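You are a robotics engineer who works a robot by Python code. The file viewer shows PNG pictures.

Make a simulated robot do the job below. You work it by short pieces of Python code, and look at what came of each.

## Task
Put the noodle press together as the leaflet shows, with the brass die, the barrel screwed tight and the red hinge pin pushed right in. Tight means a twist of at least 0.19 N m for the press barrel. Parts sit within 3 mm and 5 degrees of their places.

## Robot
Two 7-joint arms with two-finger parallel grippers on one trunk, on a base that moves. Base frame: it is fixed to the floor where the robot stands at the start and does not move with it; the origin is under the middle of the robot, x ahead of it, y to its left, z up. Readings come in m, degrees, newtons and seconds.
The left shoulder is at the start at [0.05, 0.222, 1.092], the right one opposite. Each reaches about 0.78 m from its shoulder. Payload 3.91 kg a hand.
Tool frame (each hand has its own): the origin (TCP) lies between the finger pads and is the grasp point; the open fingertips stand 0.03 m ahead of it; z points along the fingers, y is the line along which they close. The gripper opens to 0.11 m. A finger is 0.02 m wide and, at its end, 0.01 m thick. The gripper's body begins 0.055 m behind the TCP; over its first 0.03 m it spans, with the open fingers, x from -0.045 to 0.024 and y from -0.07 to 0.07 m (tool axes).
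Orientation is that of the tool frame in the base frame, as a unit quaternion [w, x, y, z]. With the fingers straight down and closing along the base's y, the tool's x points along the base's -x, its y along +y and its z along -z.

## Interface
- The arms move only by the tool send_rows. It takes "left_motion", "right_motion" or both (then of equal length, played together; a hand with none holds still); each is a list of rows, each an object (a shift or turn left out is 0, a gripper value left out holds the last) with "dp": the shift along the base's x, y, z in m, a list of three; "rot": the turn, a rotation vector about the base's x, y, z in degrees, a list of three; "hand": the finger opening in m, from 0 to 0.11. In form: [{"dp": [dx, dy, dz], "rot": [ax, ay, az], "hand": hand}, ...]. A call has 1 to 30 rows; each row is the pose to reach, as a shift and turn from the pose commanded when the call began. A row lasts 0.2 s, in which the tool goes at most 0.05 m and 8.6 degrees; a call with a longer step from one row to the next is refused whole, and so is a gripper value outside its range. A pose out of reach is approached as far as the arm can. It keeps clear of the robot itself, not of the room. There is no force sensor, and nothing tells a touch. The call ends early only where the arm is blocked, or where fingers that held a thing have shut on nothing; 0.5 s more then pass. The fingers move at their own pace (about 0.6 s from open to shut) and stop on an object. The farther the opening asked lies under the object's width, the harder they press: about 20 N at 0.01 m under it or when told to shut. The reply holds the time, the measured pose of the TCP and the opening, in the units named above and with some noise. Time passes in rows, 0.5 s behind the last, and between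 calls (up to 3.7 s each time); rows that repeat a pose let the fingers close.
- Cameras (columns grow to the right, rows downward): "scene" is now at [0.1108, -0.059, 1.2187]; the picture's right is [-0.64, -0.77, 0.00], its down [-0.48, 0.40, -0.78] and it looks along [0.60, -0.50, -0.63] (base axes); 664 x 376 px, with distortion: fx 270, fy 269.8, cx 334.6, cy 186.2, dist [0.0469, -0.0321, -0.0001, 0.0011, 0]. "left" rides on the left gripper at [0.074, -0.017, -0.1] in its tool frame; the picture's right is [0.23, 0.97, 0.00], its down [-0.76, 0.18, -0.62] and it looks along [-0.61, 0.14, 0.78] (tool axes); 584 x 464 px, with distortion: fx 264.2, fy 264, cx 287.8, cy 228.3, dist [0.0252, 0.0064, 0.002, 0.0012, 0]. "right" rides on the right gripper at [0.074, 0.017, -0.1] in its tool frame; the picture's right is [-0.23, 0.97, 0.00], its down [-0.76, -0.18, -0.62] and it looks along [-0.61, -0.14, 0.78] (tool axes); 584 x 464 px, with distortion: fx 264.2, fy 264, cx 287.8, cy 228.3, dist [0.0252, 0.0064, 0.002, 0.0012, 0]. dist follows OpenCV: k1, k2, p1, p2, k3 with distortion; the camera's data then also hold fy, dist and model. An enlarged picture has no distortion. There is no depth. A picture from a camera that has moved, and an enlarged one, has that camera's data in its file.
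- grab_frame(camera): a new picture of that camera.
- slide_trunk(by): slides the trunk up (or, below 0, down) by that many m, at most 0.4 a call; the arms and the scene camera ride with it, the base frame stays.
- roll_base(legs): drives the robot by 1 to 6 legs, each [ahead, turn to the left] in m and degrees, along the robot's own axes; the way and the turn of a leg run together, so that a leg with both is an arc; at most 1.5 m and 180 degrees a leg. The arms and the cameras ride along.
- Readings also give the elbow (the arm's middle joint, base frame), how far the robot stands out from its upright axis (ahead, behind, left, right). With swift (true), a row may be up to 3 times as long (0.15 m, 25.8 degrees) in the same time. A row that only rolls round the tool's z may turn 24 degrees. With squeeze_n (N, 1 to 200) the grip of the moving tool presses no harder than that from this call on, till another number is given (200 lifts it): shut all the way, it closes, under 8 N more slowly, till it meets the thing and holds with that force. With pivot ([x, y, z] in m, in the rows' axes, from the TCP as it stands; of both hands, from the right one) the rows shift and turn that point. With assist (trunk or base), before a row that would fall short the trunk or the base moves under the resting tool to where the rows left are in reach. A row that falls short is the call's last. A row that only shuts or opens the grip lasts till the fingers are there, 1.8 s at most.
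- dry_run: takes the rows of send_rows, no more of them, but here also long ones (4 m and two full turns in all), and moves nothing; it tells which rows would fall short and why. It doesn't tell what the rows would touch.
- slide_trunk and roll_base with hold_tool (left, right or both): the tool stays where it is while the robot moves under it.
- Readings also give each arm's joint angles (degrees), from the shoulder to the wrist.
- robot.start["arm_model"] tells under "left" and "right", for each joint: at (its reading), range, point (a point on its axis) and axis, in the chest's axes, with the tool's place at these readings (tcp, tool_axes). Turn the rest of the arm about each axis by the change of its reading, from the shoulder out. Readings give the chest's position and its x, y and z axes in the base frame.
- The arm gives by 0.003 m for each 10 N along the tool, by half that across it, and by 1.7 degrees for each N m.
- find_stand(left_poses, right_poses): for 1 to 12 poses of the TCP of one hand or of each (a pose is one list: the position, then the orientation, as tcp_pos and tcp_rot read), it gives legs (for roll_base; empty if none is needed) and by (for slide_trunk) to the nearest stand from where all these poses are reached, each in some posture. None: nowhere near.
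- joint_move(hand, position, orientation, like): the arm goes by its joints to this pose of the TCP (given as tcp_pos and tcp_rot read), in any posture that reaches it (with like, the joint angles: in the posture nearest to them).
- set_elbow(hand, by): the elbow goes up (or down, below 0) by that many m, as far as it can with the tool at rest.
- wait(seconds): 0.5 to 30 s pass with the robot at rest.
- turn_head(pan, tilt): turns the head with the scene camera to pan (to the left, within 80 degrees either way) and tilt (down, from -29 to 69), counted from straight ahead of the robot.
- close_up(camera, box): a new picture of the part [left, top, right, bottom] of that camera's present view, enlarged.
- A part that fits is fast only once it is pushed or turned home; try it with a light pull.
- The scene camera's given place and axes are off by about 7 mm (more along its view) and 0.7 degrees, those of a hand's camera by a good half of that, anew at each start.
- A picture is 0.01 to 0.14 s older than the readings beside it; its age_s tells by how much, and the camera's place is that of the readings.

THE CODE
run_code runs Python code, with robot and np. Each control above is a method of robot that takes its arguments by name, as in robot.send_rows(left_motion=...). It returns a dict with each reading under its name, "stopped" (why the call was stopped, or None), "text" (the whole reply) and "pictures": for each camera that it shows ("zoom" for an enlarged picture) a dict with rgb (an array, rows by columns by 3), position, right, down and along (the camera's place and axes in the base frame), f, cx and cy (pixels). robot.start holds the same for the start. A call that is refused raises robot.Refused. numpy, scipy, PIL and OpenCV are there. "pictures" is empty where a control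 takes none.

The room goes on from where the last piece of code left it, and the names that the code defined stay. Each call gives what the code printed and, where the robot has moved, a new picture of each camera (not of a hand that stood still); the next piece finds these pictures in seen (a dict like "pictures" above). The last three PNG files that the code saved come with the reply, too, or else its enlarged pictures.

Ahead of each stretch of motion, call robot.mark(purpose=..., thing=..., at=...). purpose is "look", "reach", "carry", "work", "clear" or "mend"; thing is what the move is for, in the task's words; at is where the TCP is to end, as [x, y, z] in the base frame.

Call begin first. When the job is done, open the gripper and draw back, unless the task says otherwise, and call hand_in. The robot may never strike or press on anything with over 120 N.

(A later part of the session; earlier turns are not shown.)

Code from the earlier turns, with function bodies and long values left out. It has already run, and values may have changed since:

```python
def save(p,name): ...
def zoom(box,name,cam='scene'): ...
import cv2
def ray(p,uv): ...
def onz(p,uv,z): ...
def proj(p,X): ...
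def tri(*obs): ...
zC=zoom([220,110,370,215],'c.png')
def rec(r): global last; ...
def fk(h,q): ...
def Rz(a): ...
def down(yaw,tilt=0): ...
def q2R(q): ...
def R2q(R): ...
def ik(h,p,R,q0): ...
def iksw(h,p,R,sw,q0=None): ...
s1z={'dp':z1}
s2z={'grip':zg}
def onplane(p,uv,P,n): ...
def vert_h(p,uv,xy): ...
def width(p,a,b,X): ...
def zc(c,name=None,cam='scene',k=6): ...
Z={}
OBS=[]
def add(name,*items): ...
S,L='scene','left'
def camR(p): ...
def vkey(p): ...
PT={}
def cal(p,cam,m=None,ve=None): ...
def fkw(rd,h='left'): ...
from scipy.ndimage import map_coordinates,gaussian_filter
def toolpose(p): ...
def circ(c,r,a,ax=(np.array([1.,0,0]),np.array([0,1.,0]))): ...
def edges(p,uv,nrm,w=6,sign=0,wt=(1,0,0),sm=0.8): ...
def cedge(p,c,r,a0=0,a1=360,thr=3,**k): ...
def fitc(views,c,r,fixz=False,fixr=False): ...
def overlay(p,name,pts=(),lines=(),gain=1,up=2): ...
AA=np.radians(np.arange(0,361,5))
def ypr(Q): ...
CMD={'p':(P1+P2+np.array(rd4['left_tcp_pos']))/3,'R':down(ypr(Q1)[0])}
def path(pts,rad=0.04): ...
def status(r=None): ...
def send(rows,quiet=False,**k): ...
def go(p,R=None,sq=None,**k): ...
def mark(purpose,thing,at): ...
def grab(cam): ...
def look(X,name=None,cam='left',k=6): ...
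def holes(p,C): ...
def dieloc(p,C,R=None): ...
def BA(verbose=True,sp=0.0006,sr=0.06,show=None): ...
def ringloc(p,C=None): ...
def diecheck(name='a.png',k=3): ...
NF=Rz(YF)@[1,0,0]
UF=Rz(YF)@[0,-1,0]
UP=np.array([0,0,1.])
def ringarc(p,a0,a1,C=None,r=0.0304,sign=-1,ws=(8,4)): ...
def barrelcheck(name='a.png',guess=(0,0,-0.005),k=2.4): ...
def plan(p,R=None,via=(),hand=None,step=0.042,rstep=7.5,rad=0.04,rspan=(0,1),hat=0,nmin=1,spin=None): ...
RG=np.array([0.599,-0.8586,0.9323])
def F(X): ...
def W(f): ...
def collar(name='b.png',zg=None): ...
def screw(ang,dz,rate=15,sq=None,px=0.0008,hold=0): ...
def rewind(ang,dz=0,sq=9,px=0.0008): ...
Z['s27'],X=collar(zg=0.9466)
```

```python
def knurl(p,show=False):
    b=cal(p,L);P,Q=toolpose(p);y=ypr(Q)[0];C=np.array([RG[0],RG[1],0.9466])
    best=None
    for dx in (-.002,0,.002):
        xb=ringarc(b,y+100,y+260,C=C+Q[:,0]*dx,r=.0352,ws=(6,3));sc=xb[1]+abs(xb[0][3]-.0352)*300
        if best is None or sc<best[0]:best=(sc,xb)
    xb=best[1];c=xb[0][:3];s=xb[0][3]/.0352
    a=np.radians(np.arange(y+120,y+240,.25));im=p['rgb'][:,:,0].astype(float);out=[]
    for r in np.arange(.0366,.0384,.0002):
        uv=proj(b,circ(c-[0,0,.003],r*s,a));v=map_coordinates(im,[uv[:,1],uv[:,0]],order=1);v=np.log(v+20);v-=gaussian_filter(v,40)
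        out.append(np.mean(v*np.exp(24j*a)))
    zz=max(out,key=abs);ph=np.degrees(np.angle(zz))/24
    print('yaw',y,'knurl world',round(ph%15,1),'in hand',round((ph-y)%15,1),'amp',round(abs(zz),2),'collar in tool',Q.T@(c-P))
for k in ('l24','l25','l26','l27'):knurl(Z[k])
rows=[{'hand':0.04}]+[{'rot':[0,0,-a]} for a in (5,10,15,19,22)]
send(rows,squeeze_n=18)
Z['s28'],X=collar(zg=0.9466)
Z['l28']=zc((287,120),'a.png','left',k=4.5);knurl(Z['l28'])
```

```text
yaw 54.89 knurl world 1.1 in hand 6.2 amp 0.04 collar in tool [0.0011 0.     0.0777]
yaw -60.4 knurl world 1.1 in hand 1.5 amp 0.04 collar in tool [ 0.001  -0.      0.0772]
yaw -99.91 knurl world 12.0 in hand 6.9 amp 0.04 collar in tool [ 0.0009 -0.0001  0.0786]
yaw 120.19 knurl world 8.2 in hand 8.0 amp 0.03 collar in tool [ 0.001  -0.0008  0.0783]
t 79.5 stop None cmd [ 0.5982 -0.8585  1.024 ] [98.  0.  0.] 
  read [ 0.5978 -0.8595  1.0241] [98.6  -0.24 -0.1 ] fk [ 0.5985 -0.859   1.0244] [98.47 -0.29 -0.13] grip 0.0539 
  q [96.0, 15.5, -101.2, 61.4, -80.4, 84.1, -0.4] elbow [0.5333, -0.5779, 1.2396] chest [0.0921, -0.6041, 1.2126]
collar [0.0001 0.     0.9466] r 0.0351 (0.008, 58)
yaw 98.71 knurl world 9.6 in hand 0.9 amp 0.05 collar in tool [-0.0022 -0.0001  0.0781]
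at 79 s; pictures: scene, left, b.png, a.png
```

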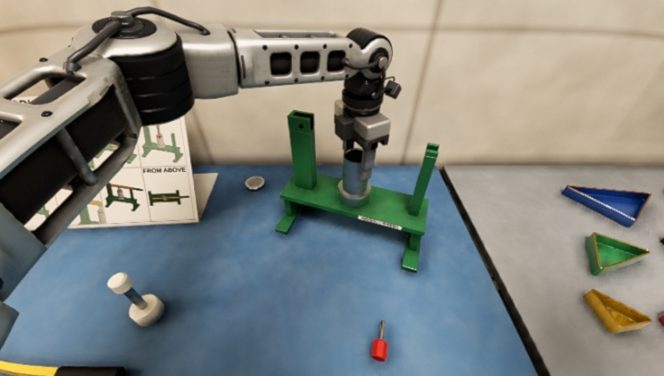

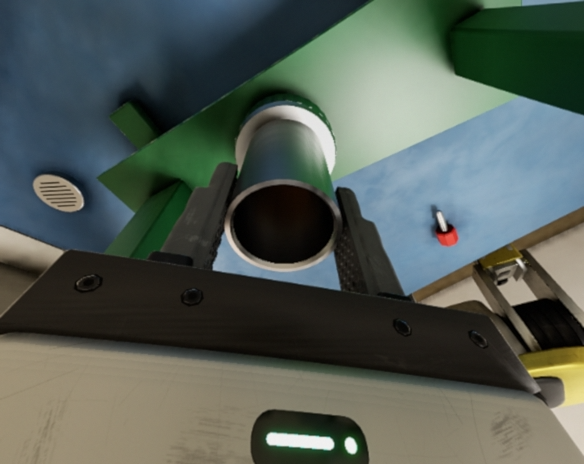

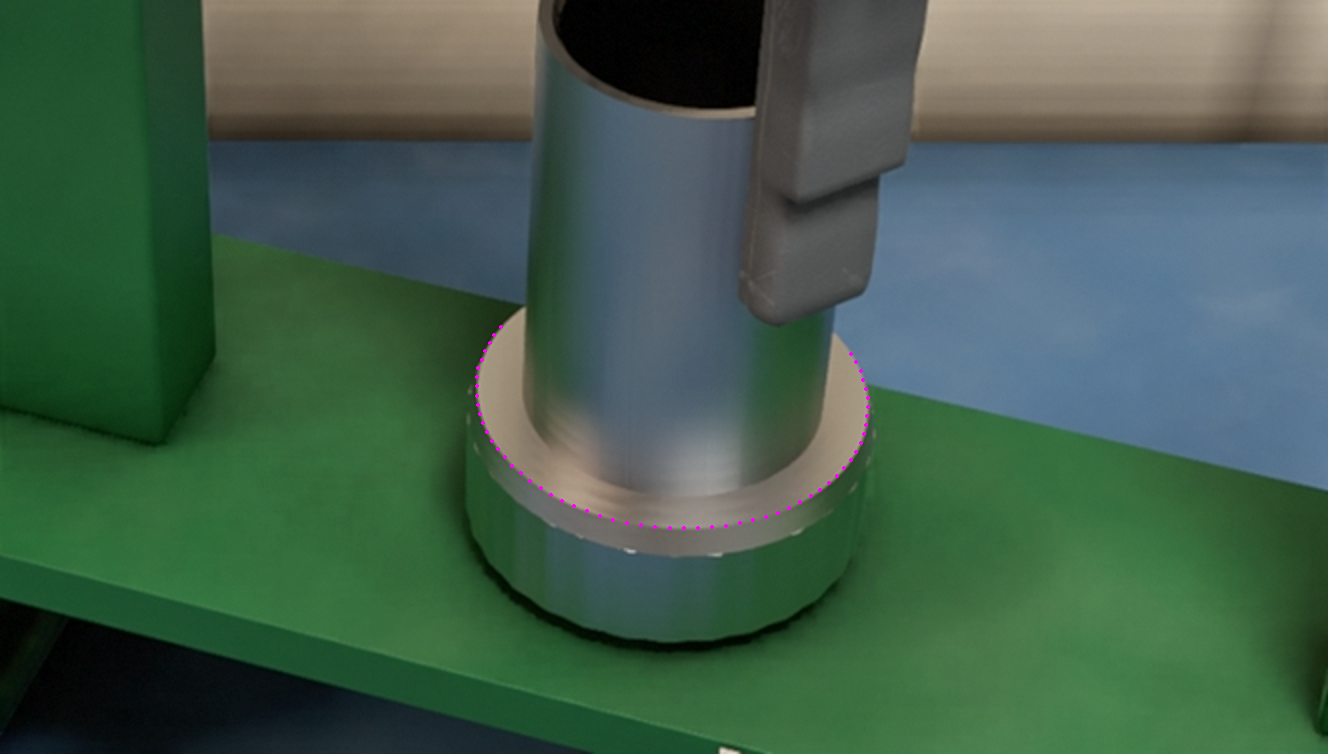

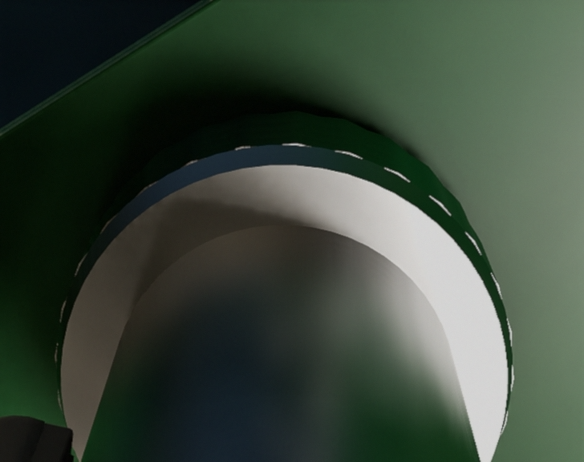

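```python
def two():return zc((62,192),None,'left',k=6),zc((445,228),None,'left',k=6)
A0=two()
mark('clear','press barrel',CMD['p']+UP*.06)
send([{'hand':0.074}])
A1=two()
def shift(p0,p1,c,h=110):
    g0=cv2.cvtColor(p0['rgb'],cv2.COLOR_RGB2GRAY);g1=cv2.cvtColor(p1['rgb'],cv2.COLOR_RGB2GRAY)
    m=cv2.matchTemplate(g1,g0[c[1]-h:c[1]+h,c[0]-h:c[0]+h],cv2.TM_CCOEFF_NORMED);_,v,_,l=cv2.minMaxLoc(m);return np.array(l)+h,v
pts0=[];pts1=[]
for p0,p1 in zip(A0,A1):
    c=(292,231);c1,v=shift(p0,p1,c);print(c1-c,v);pts0.append(onz(p0,c,.83));pts1.append(onz(p0,c1,.83))
an=[np.degrees(np.arctan2(*(p[1]-p[0])[[1,0]])) for p in (pts0,pts1)];print('spring back deg',an[1]-an[0],'-> Nm',(an[1]-an[0])/1.7)
Z['s29'],X=collar(zg=0.9466)
a,b=cal(Z['s4pl'],S),cal(zC,S);PL=PT['plunger']+[0,0,0]
ln=[circ(PL-[0,0,.002],.0135,AA),circ(PL-[0,0,.022],.0135,AA),circ([PL[0],PL[1],.8205],.0225,AA),circ([PL[0],PL[1],.8465],.0225,AA)]
overlay(a,'a.png',lines=ln);overlay(cal(s2z['pl'],S),'c.png',lines=ln)
```

```text
t 80.3 stop None cmd [ 0.5982 -0.8585  1.024 ] [98.  0.  0.] 
  read [ 0.5971 -0.8602  1.0245] [97.87 -0.24 -0.1 ] fk [ 0.598  -0.8593  1.0247] [97.88 -0.23 -0.07] grip 0.0736 
  q [96.0, 15.4, -101.2, 61.2, -80.3, 84.2, -1.1] elbow [0.5333, -0.5779, 1.2396] chest [0.0916, -0.6042, 1.2126]
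[21 24] 0.9185925722122192
[ 16 -18] 0.9872068166732788
spring back deg 1.2868208427337606 -> Nm 0.7569534369022122
collar [0.0002 0.     0.9466] r 0.0351 (0.008, 55)
at 80 s; pictures: scene, left, b.png, a.png, c.png
```

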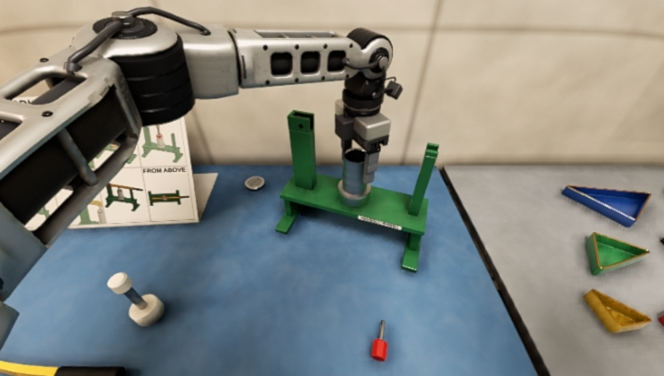

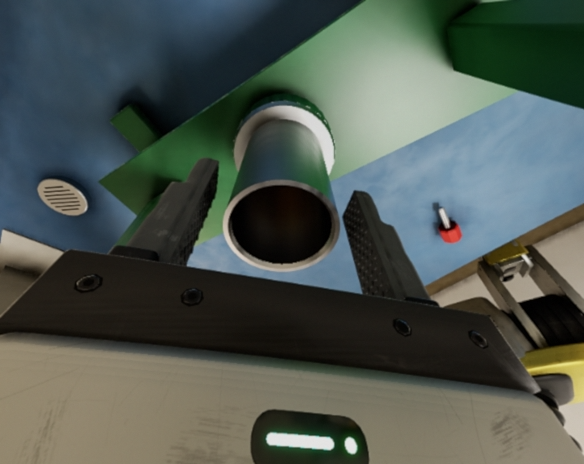

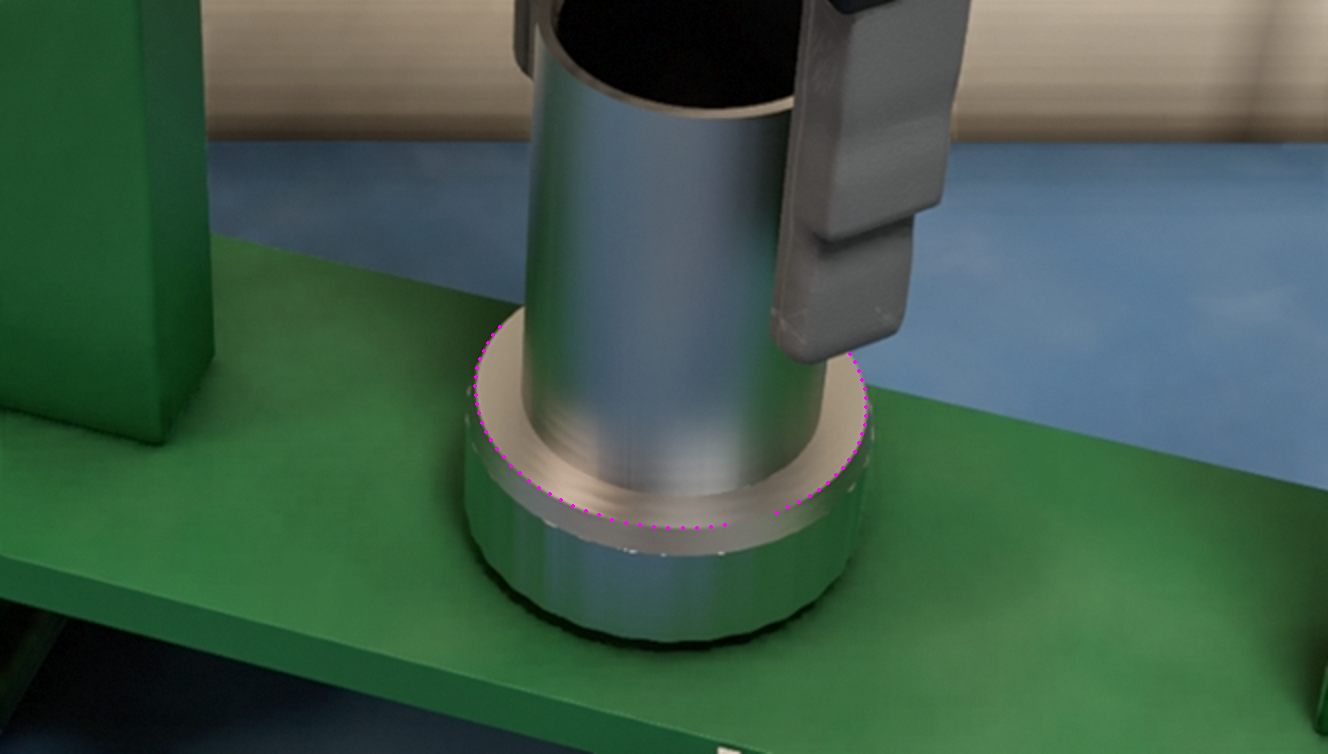

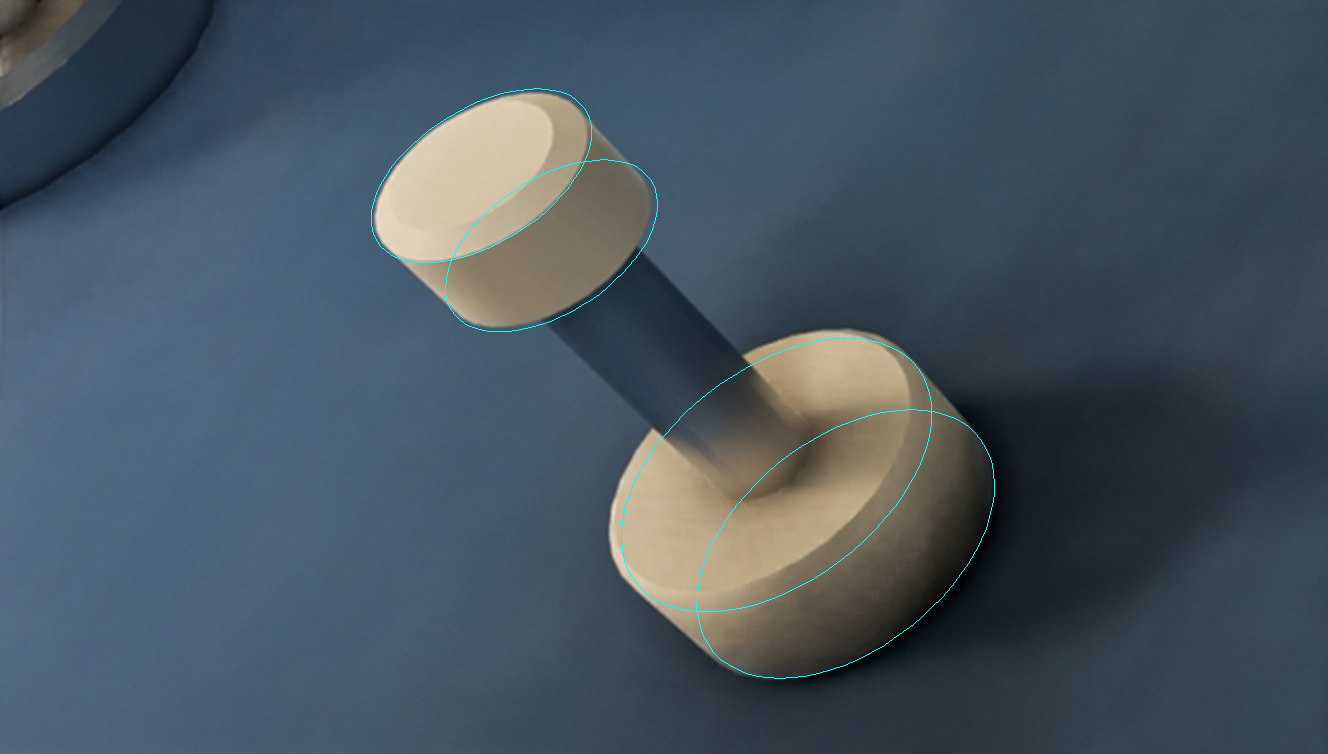

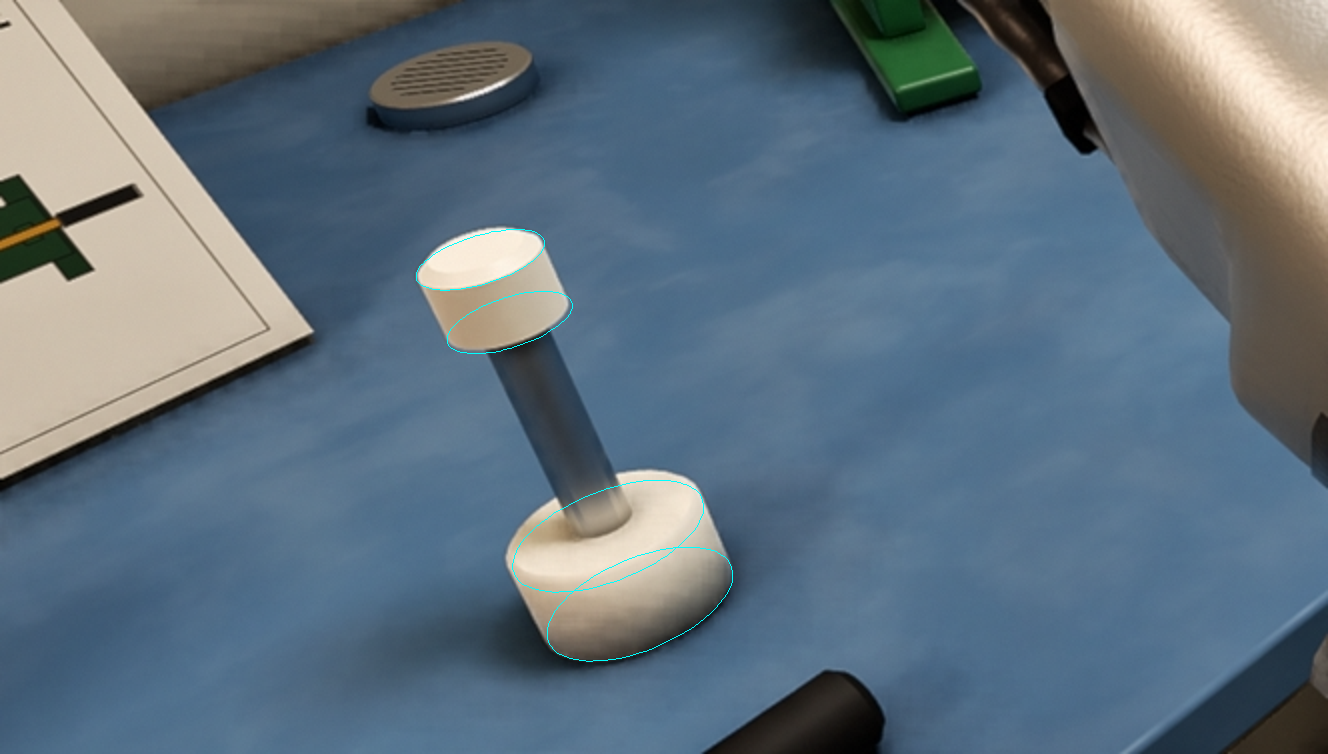

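```python
p0=CMD['p'].copy();YL=50.6
rows=plan([PL[0],PL[1],0.985],down(YL),via=[p0+UP*.072,p0-NF*.10+UP*.075,[PL[0],PL[1]-.012,1.03]],rspan=(0.15,0.9),rad=.04,hand=0.05,hat=0.3)
print(len(rows),robot.dry_run(left_motion=rows)['text'])
mark('reach','plunger',[PL[0],PL[1],0.944])
send(rows)
Z['l30']=look(PL-[0,0,.03],'a.png',k=3.2);P,Q=toolpose(Z['l30']);print(P,ypr(Q))
b=cal(Z['l30'],L);overlay(b,'a.png',lines=ln)
```

```text
15 every row is in reach
t 83.7 stop None cmd [ 0.5267 -0.4254  0.985 ] [50.6  0.   0. ] 
  read [ 0.5257 -0.4265  0.9854] [50.67  0.05 -0.1 ] fk [ 0.5266 -0.4266  0.9853] [50.66  0.05  0.01] grip 0.0495 
  q [100.4, 107.7, -107.3, 133.7, -97.4, 86.9, -66.4] elbow [0.3775, -0.1782, 1.1927] chest [0.0918, -0.6042, 1.2126]
[ 0.5264 -0.4263  0.9847] [50.88  0.15 -0.1 ]
at 84 s; pictures: scene, left, a.png
```

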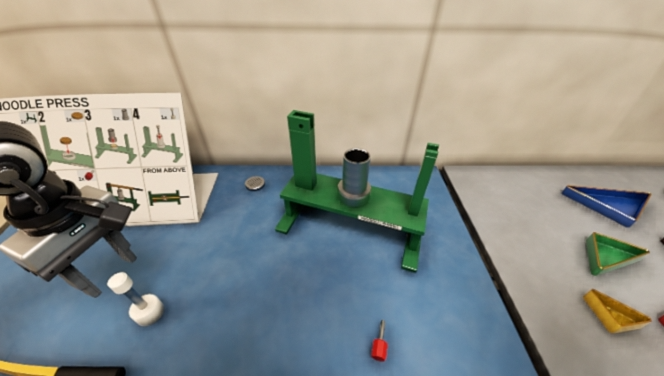

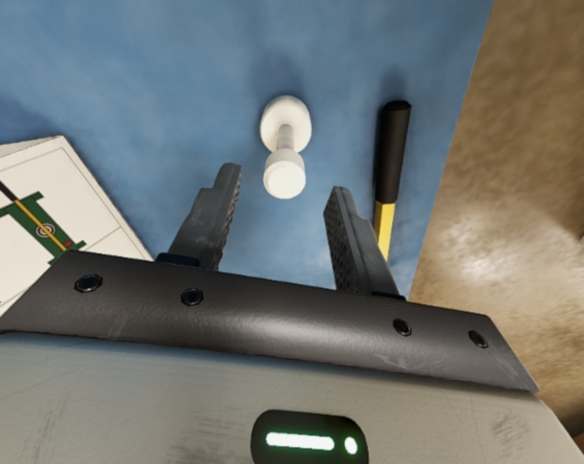

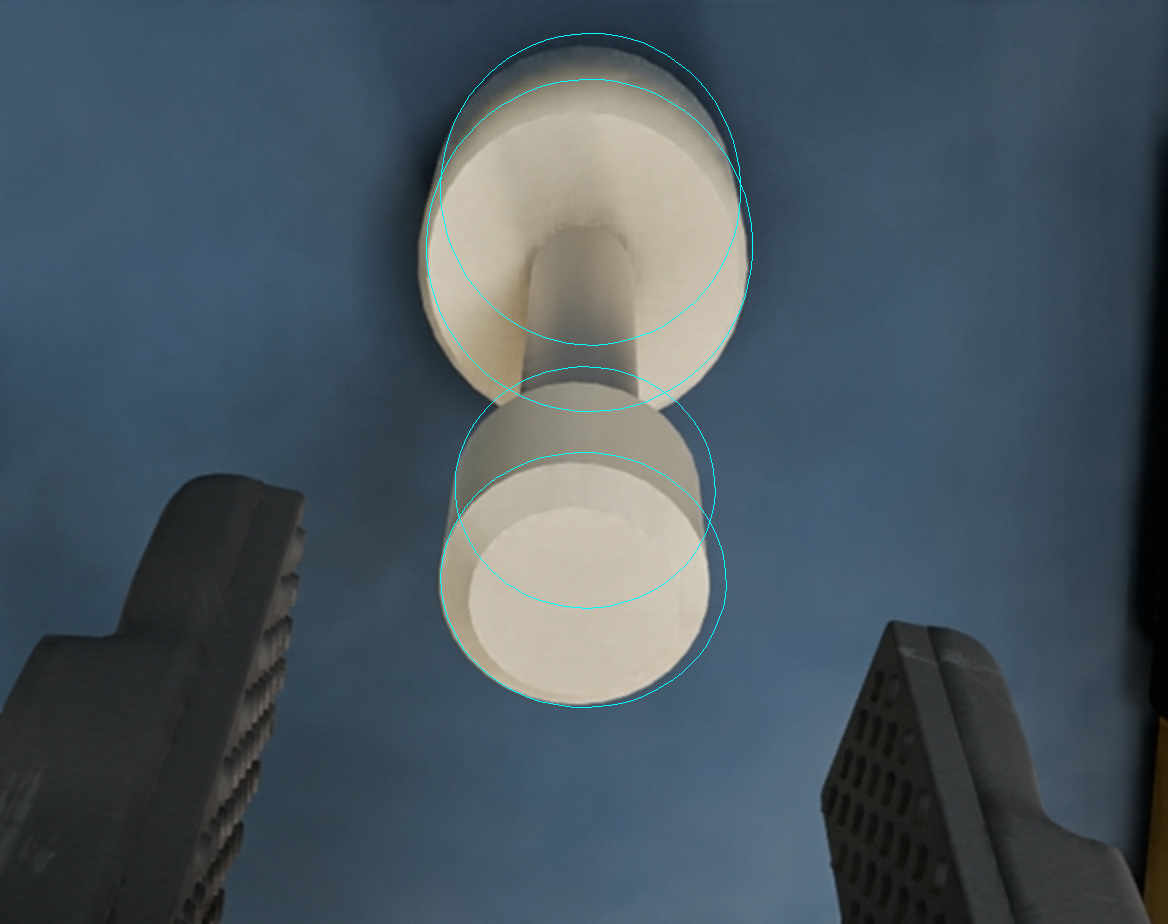

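```python
Z['l30lever']=zc((392,170),'c.png','left',k=2.8)
Z['s30bar']=zc((356,170));Z['s30post']=zc((302,130));Z['s30rest']=zc((428,152));Z['s30lever']=zc((75,344))
a=cal(Z['s30bar'],S);xa=ringarc(a,0,360,C=np.array([RG[0],RG[1],1.0296]),r=.027,ws=(3,2));print('barrel top',F(xa[0][:3]),xa[:3])
K=onz(b,(287.2,291),PL[2]-.003);xk=ringarc(b,0,360,C=K,r=.0128,sign=0,ws=(3,2));print(xk[:3],xk[0][:3]-P,Q.T@(xk[0][:3]-P))
d=xk[0][:3]-P
rows=plan(CMD['p']+[d[0],d[1],PL[2]+0.002-P[2]],step=0.022,hand=0.04,nmin=3)
rows+=[dict(rows[-1]),dict(rows[-1],hand=0.016)]
send(rows,squeeze_n=10)
Z['l31']=zc((287,170),'a.png','left',k=2.8);P,Q=toolpose(Z['l31']);print(P,ypr(Q))
Z['s31']=zc((135,298),k=5.5);overlay(cal(Z['s31'],S),'b.png',lines=ln,up=1)
```

```text
barrel top [ 0.0006 -0.0017  1.0296] (array([ 0.5973, -0.858 ,  1.0296,  0.0269]), 0.034, 38)
(array([ 0.5279, -0.4251,  0.9395,  0.0129]), 0.019, 90) [ 0.0015  0.0012 -0.0452] [-0.0018 -0.0004  0.0452]
t 85.6 stop None cmd [ 0.5282 -0.4242  0.9448] [50.6  0.   0. ] 
  read [ 0.5264 -0.4246  0.946 ] [50.67  0.05 -0.1 ] fk [ 0.5283 -0.4247  0.9446] [50.65  0.13 -0.03] grip 0.0258 
  q [95.8, 105.9, -113.0, 131.4, -103.0, 78.2, -65.9] elbow [0.3852, -0.1833, 1.1975] chest [0.0917, -0.6042, 1.2126]
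[ 0.5269 -0.4246  0.9449] [50.83  0.08 -0.1 ]
at 86 s; pictures: scene, left, c.png, a.png, b.png
```

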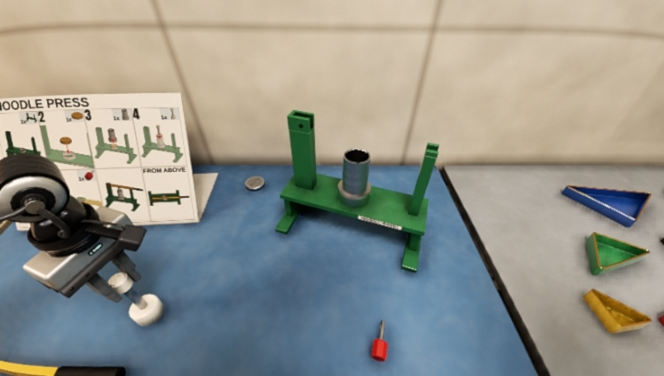

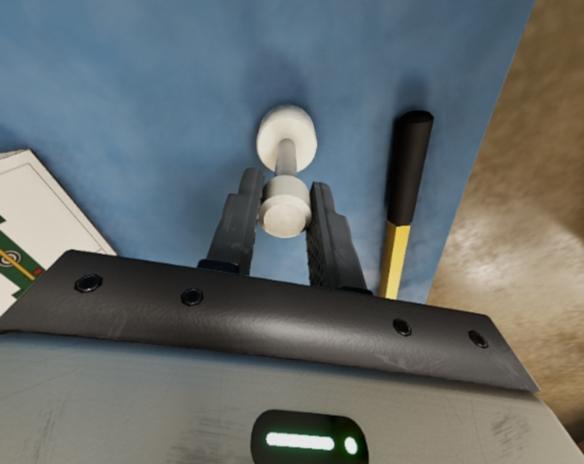

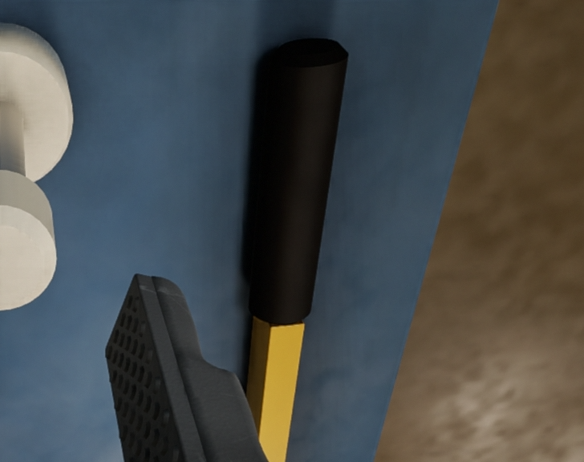

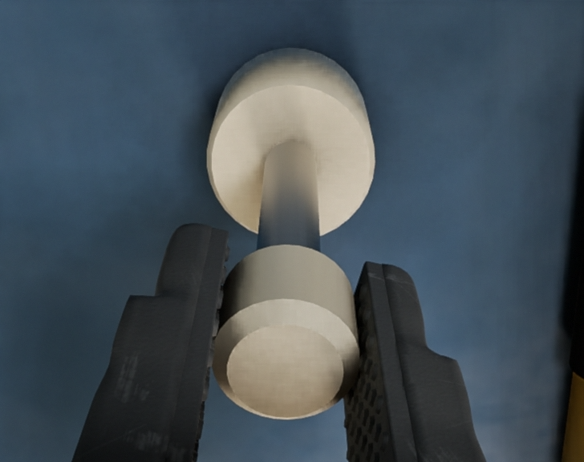

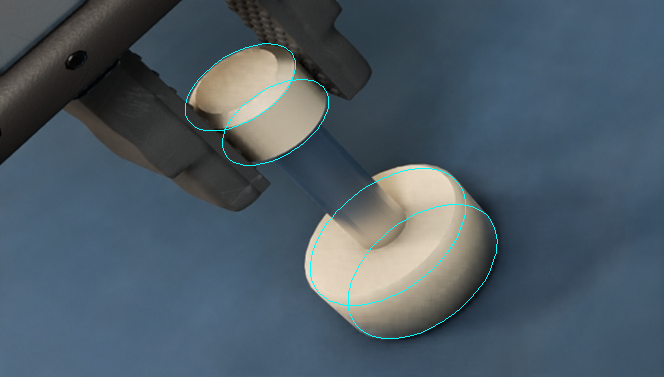

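```python
Z['l31lever']=zc((405,200),None,'left',k=2.3)
p0=CMD['p'].copy();hv=np.array([0.599,-0.8592,1.172])
rows=plan(hv,via=[p0+[0,-.01,.12],hv-NF*.10+UP*.022,hv+UP*.02],rad=.06,step=.04)
print(len(rows),robot.dry_run(left_motion=rows)['text'])
mark('carry','plunger',[hv[0],hv[1],1.067])
send(rows)
Z['l32']=zc((287,130),'a.png','left',k=4.2);P,Q=toolpose(Z['l32']);print(P,ypr(Q))
Z['s32']=zc((358,143),'b.png')
```

```text
17 every row is in reach
t 89.5 stop None cmd [ 0.599  -0.8592  1.172 ] [50.6  0.   0. ] 
  read [ 0.598  -0.8587  1.1719] [50.67  0.    0.  ] fk [ 0.5981 -0.8583  1.171 ] [50.65  0.09  0.04] grip 0.0258 
  q [107.8, 11.6, -93.4, 51.3, -76.4, 101.1, -52.6] elbow [0.5125, -0.5899, 1.3013] chest [0.0919, -0.6042, 1.2123]
[ 0.598  -0.8587  1.1721] [50.71  0.03 -0.07]
at 89 s; pictures: scene, left, a.png, b.png
```

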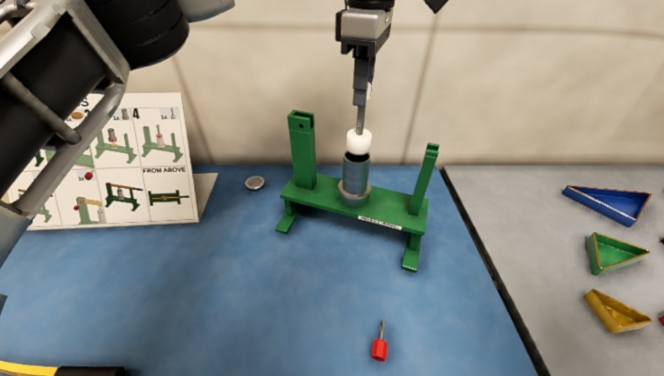

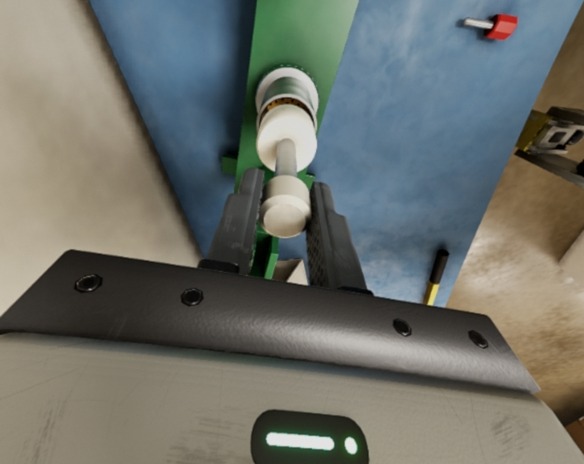

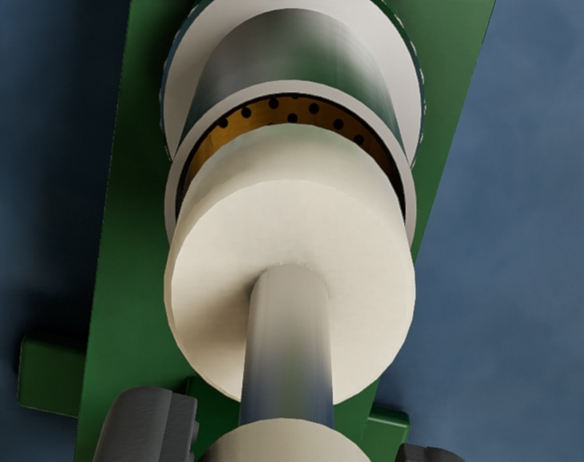

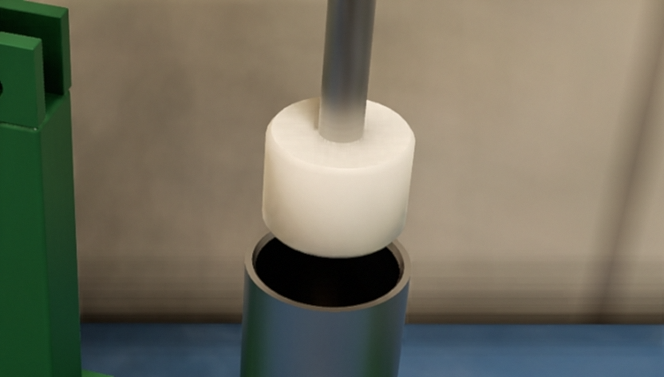

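```python
a,b=cal(Z['s32'],S),cal(Z['l32'],L)
def azim(p,uvs):
    E,s=edges(p,np.array(uvs,float),np.array([[1,0]]*len(uvs)),w=4);return np.array([np.arctan2(*ray(p,e)[1][[1,0]]) for e in E])
dist=np.linalg.norm((RG-a['position'])[:2])
pl=azim(a,[(264,150),(263,180),(262,205)]),azim(a,[(414,160),(411,190),(409,208)])
br=azim(a,[(244,290),(243,330),(242,360)]),azim(a,[(409,295),(405,335),(402,365)])
print('piston r',(pl[0]-pl[1])/2*dist,'barrel r',(br[0]-br[1])/2*dist,'piston left of barrel',((pl[0]+pl[1])/2-(br[0]+br[1]).mean()/2)*dist)
xb=ringarc(b,145,305,C=np.array([RG[0],RG[1],1.0285]),r=.027,sign=0,ws=(5,2));print(F(xb[0][:3]),xb[:3])
zp=P[2]-(0.9449-0.8485)
xp=ringarc(b,-45,10,C=onz(b,(290,287),zp),r=.0226,ws=(5,));xp2=ringarc(b,75,135,C=onz(b,(290,287),zp),r=.0226,ws=(5,))
x=fitc([(b,np.r_[xp[3],xp2[3]])],xp[0][:3],.0226,fixz=True);print(F(x[0][:3]),x)
overlay(b,'a.png',[xb[3],xp[3],xp2[3]])
```

```text
piston r [0.0229 0.0229 0.0229] barrel r [0.027  0.0269 0.0271] piston left of barrel [-0.0002 -0.0002 -0.0002]
[-0.0005 -0.0008  1.0285] (array([ 0.5987, -0.8577,  1.0285,  0.0271]), 0.008, 40)
[ 0.0009 -0.0007  1.0757] (array([ 0.5979, -0.8588,  1.0757,  0.0228]), 0.076, 18)
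at 89 s; pictures: a.png
```

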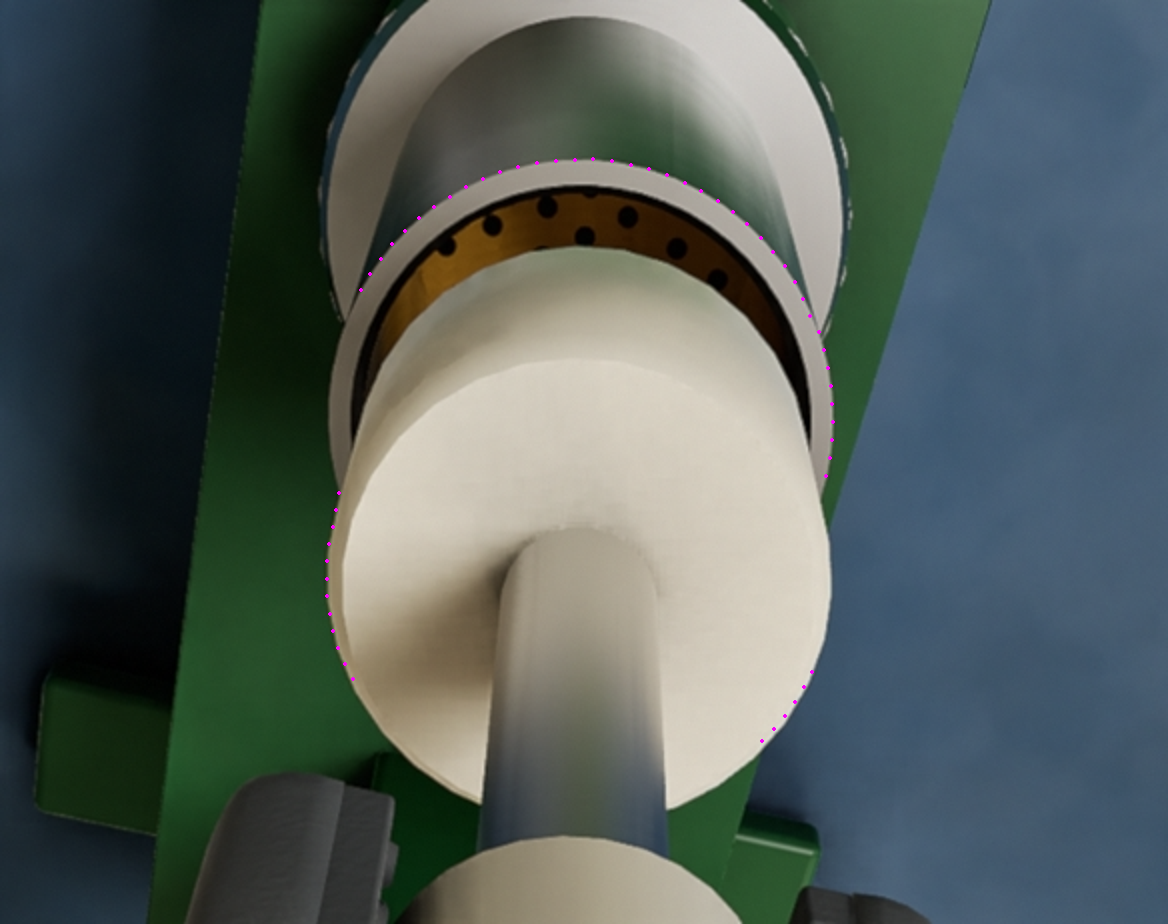

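```python
Z['l32pin']=zc((490,39),None,'left')
go(CMD['p']-UF*.0004-UP*.032,step=.012)
Z['s33']=zc((358,143),'c.png')
lag=np.mean([last['left_tcp_pos'][2],fkw(last)[0][2]])-CMD['p'][2]
Z['l33']=zc((287,170),None,'left',k=2.8)
def knob(p):
    b=cal(p,L);P,Q=toolpose(p);x=ringarc(b,0,360,C=P+Q@[-.0005,0,.0054],r=.0129,sign=0,ws=(7,3));print('knob in tool',Q.T@(x[0][:3]-P),x[0][3],x[1]);return Q.T@(x[0][:3]-P),x[1]
k0,_=knob(Z['l31']);k1,e=knob(Z['l33']);print('lag',lag)
if lag<.0025 and np.linalg.norm(k1-k0)<.0007 and e<.1:
    go([*CMD['p'][:2],1.0668],step=.02)
Z['l34']=zc((287,170),'a.png','left',k=2.8);knob(Z['l34'])
Z['s34']=zc((358,143),'b.png')
```

```text
t 90.6 stop None cmd [ 0.5993 -0.8589  1.14  ] [50.6  0.   0. ] 
  read [ 0.5991 -0.8595  1.1394] [50.67  0.05 -0.1 ] fk [ 0.5998 -0.8586  1.1398] [50.76  0.08 -0.02] grip 0.0258 
  q [105.0, 13.1, -94.3, 54.6, -77.6, 97.8, -51.2] elbow [0.5194, -0.5845, 1.2832] chest [0.0919, -0.6042, 1.2122]
knob in tool [-0.0002 -0.0002  0.0054] 0.01307968131221955 0.037
knob in tool [-0.0002 -0.0002  0.0054] 0.013081459182482923 0.03
lag -0.00038993974314727176
t 92.0 stop None cmd [ 0.5993 -0.8589  1.0668] [50.6  0.   0. ] 
  read [ 0.5983 -0.8595  1.069 ] [50.67  0.    0.  ] fk [ 0.5991 -0.8594  1.0674] [50.7   0.14  0.04] grip 0.0258 
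  q [99.1, 14.9, -98.1, 59.5, -79.5, 89.7, -49.1] elbow [0.5308, -0.58, 1.2566] chest [0.0917, -0.6041, 1.2125]
knob in tool [-0.0002 -0.0002  0.0054] 0.013146588893048539 0.058
at 92 s; pictures: scene, left, c.png, a.png, b.png
```

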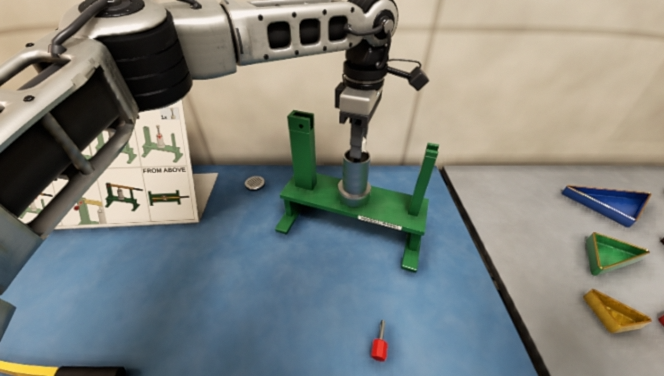

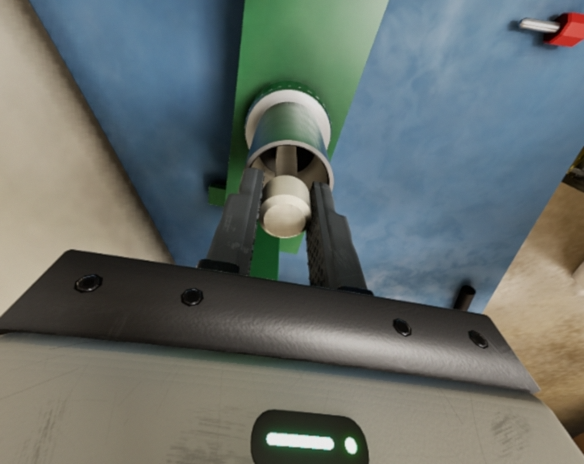

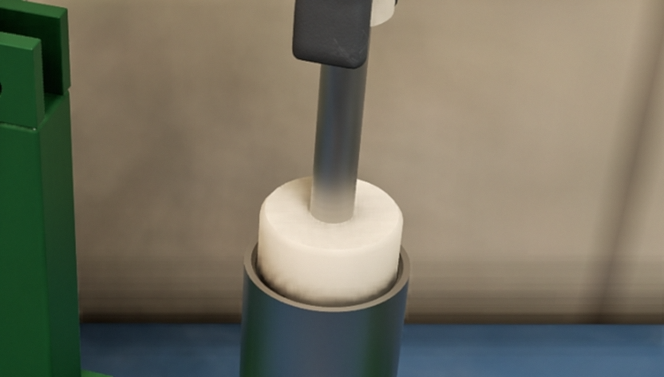

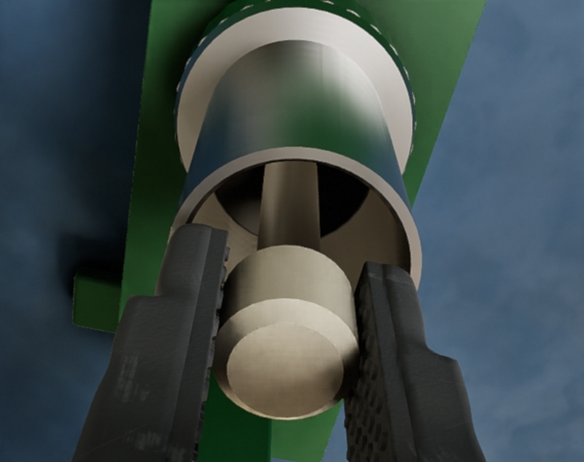

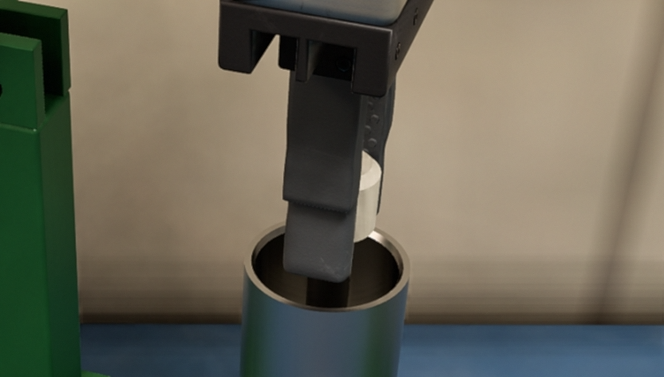

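```python
mark('clear','plunger',CMD['p']+UP*.05)
send([{'hand':0.048}])
Z['l35']=zc((287,170),None,'left',k=2.8);knob(Z['l35'])
ZT=0.8188
for n in ('lbot','ltn','ltf','lhole'):
    ob=[(cal(o[2],o[1]),o[3]) for o in OBS if o[0]==n];print(n,tri(*ob)[0])
b=cal(Z['l30lever'],L);a=cal(zC,S);a1=cal(s1z['handle'],S)
Jf=tri((b,(272,326)),(a,(407,316)),(a1,(191,104)));Jn=tri((b,(304,323)),(a,(413,331)),(a1,(199,135)));print(Jf,Jn)
Ln,Lf=PT['ltn'],PT['ltf'];v=(Ln+Lf-Jf[0]-Jn[0])/2;print('heading',np.degrees(np.arctan2(v[1],v[0])),np.linalg.norm(v),v)
b=cal(Z['l13lever'],L)
for uv in [(583,29),(287,432),(583,74),(295,446)]:print(onz(b,uv,ZT+.024))
print('handle end',onz(cal(Z['l30lever'],L),(310,52),ZT+.012))
a,b=cal(Z['s4rest'],S),cal(Z['l4rest'],L)
for n,u,w in [('rest front top L',(323,183),(369,251)),('front top R',(397,196),(230,221)),('back top L',(332,131),(334,379)),('back top R',(401,144),(205,354)),('seam L',(317,212),(372,205)),('seam R',(387,225),(245,178))]:
    X,e=tri((a,u),(b,w));print(n,F(X),np.round(e,4))
a=cal(Z['s4post'],S)
for uv in [(272,98),(292,79),(376,120),(398,98)]:print('slot',F(onz(a,uv,1.0944)))
for uv in [(251,184),(372,209)]:print('seam',F(onplane(a,uv,W([0,-.0145,0]),NF)))
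overlay(Z['s30post'],'a.png',gain=1.8);overlay(Z['l17rest'],'b.png',gain=1.6,up=1)
```

```text
t 92.6 stop None cmd [ 0.5993 -0.8589  1.0668] [50.6  0.   0. ] 
  read [ 0.5984 -0.8596  1.0691] [50.82  0.    0.  ] fk [ 0.5996 -0.8594  1.0675] [50.81  0.12  0.04] grip 0.0476 
  q [99.1, 14.9, -98.1, 59.4, -79.5, 89.7, -49.1] elbow [0.5308, -0.58, 1.2566] chest [0.0917, -0.6042, 1.2125]
knob in tool [-0.001   0.0008  0.0054] 0.013027940110505334 0.013
lbot [ 0.5555 -0.0164  0.8154]
ltn [ 0.5553 -0.0166  0.8387]
ltf [ 0.5661 -0.0207  0.8403]
lhole [ 0.5481 -0.0355  0.8277]
(array([ 0.4684, -0.3055,  0.842 ]), [0.0004002813321292232, 0.0007735331553823525, 0.0004893341636173995]) (array([ 0.4565, -0.3013,  0.8415]), [0.0007439832757773891, 0.0007994349389515174, 9.38381694597675e-05])
heading 70.94604561690511 0.3010510698237704 [ 0.0983  0.2845 -0.0023]
[ 0.4704 -0.2998  0.8428]
[ 0.5414 -0.0847  0.8428]
[ 0.4619 -0.2839  0.8428]
[ 0.5332 -0.0698  0.8428]
handle end [ 0.4322 -0.3958  0.8308]
rest front top L [ 0.1223 -0.0166  1.0778] [0.0003 0.0003]
front top R [ 0.1421 -0.0171  1.0785] [0.0003 0.0003]
back top L [0.1223 0.0094 1.0792] [0.0002 0.0002]
back top R [0.1418 0.0106 1.0784] [0.0002 0.0002]
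seam L [ 0.123  -0.0167  1.0681] [0.0002 0.0002]
seam R [ 0.1419 -0.0167  1.0684] [0.0004 0.0004]
slot [-0.1303 -0.0073  1.0944]
slot [-0.13    0.0066  1.0944]
slot [-0.094  -0.0091  1.0944]
slot [-0.0932  0.0066  1.0944]
seam [-0.1372 -0.0145  1.0663]
seam [-0.0946 -0.0145  1.0659]
at 93 s; pictures: scene, left, a.png, b.png
```

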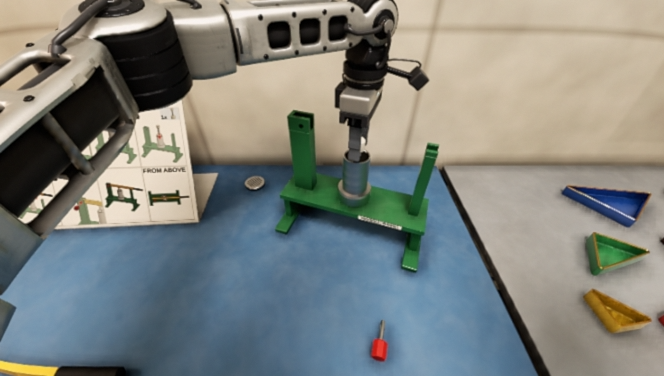

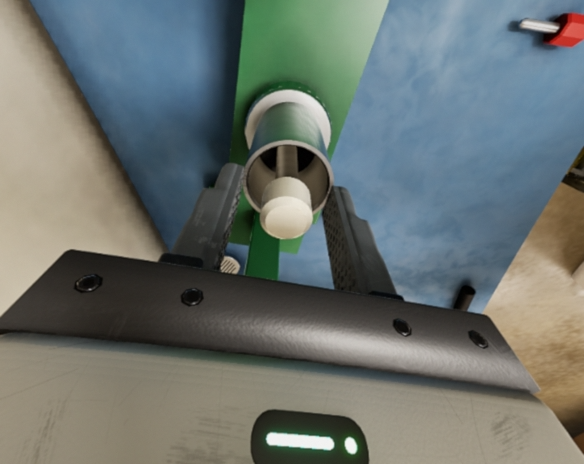

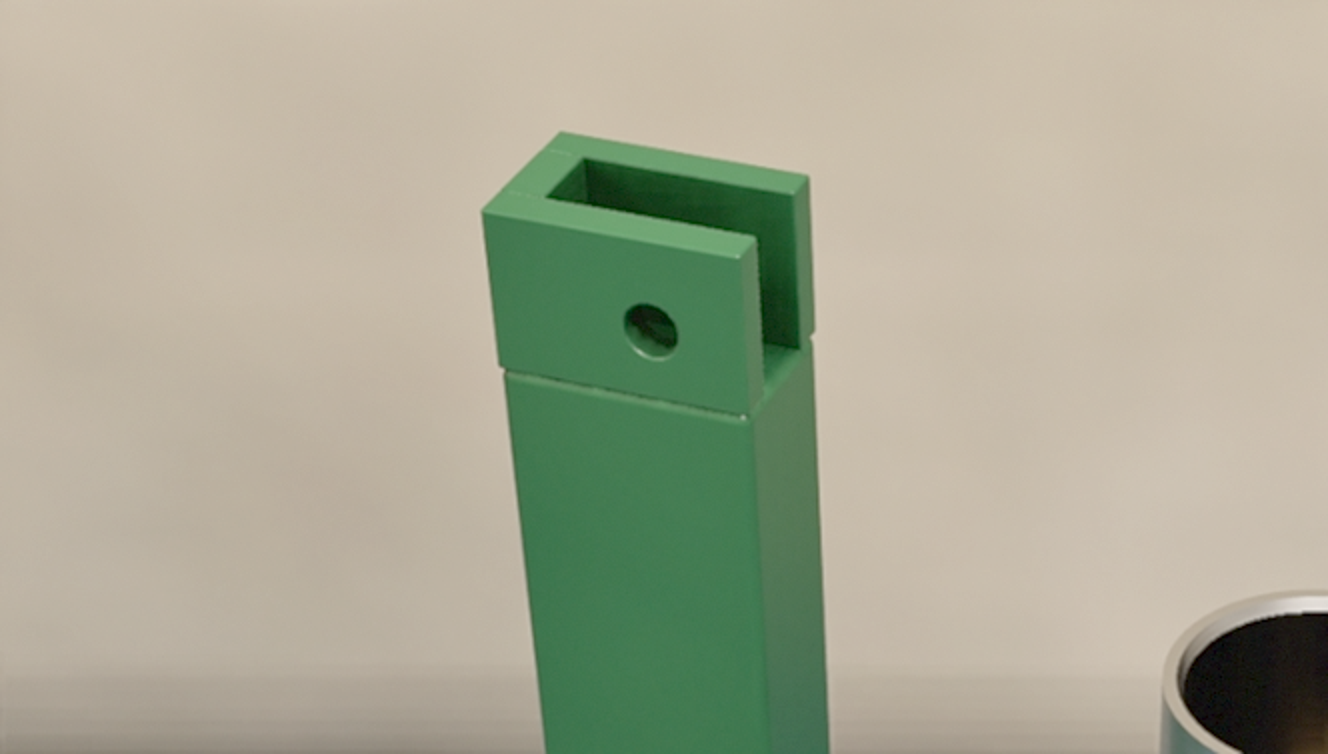

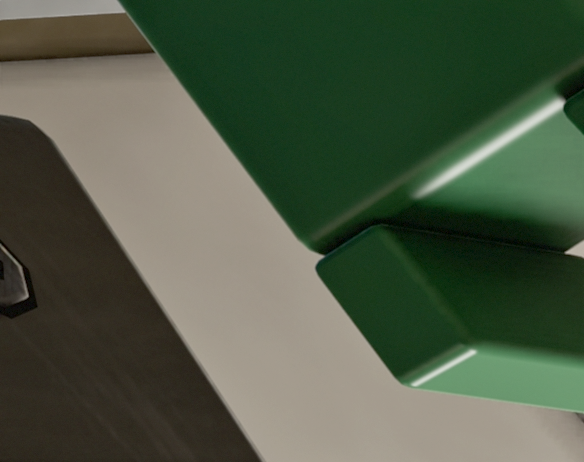

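```python
YV=71.2;LV=Rz(YV)@[1,0,0];J=np.array([0.4625,-0.3034,0]);G=J+LV*0.103
p0=CMD['p'].copy()
rows=plan([G[0],G[1],0.888],down(YV),via=[p0+UP*.06,p0-NF*.09+UP*.06,[G[0]+.01,G[1]-.06,0.97]],rspan=(0.15,0.9),rad=.04,hand=0.04)
dr=robot.dry_run(left_motion=rows+[dict(rows[-1],dp=(np.array(rows[-1]['dp'])-UP*.037).tolist())]);print(len(rows),dr['text'])
if dr['text'].startswith('every'):
    mark('reach','lever',[G[0],G[1],0.851])
    send(rows)
    Z['l36']=zc((287,150),'a.png','left',k=1.6);P,Q=toolpose(Z['l36']);print(P,ypr(Q))
    Z['s36']=zc((358,150),'b.png')
```

```text
21 every row is in reach
t 97.3 stop None cmd [ 0.4957 -0.2059  0.888 ] [71.2  0.   0. ] 
  read [ 0.4924 -0.2054  0.8895] [71.03 -0.28 -0.2 ] fk [ 0.4948 -0.2053  0.8888] [70.95 -0.21 -0.13] grip 0.0395 
  q [94.3, 136.1, -117.3, 110.8, -102.0, 68.4, -95.1] elbow [0.2298, -0.1617, 1.1887] chest [0.0916, -0.6042, 1.2122]
[ 0.4945 -0.2068  0.8886] [71.07 -0.24 -0.23]
at 97 s; pictures: scene, left, a.png, b.png
```

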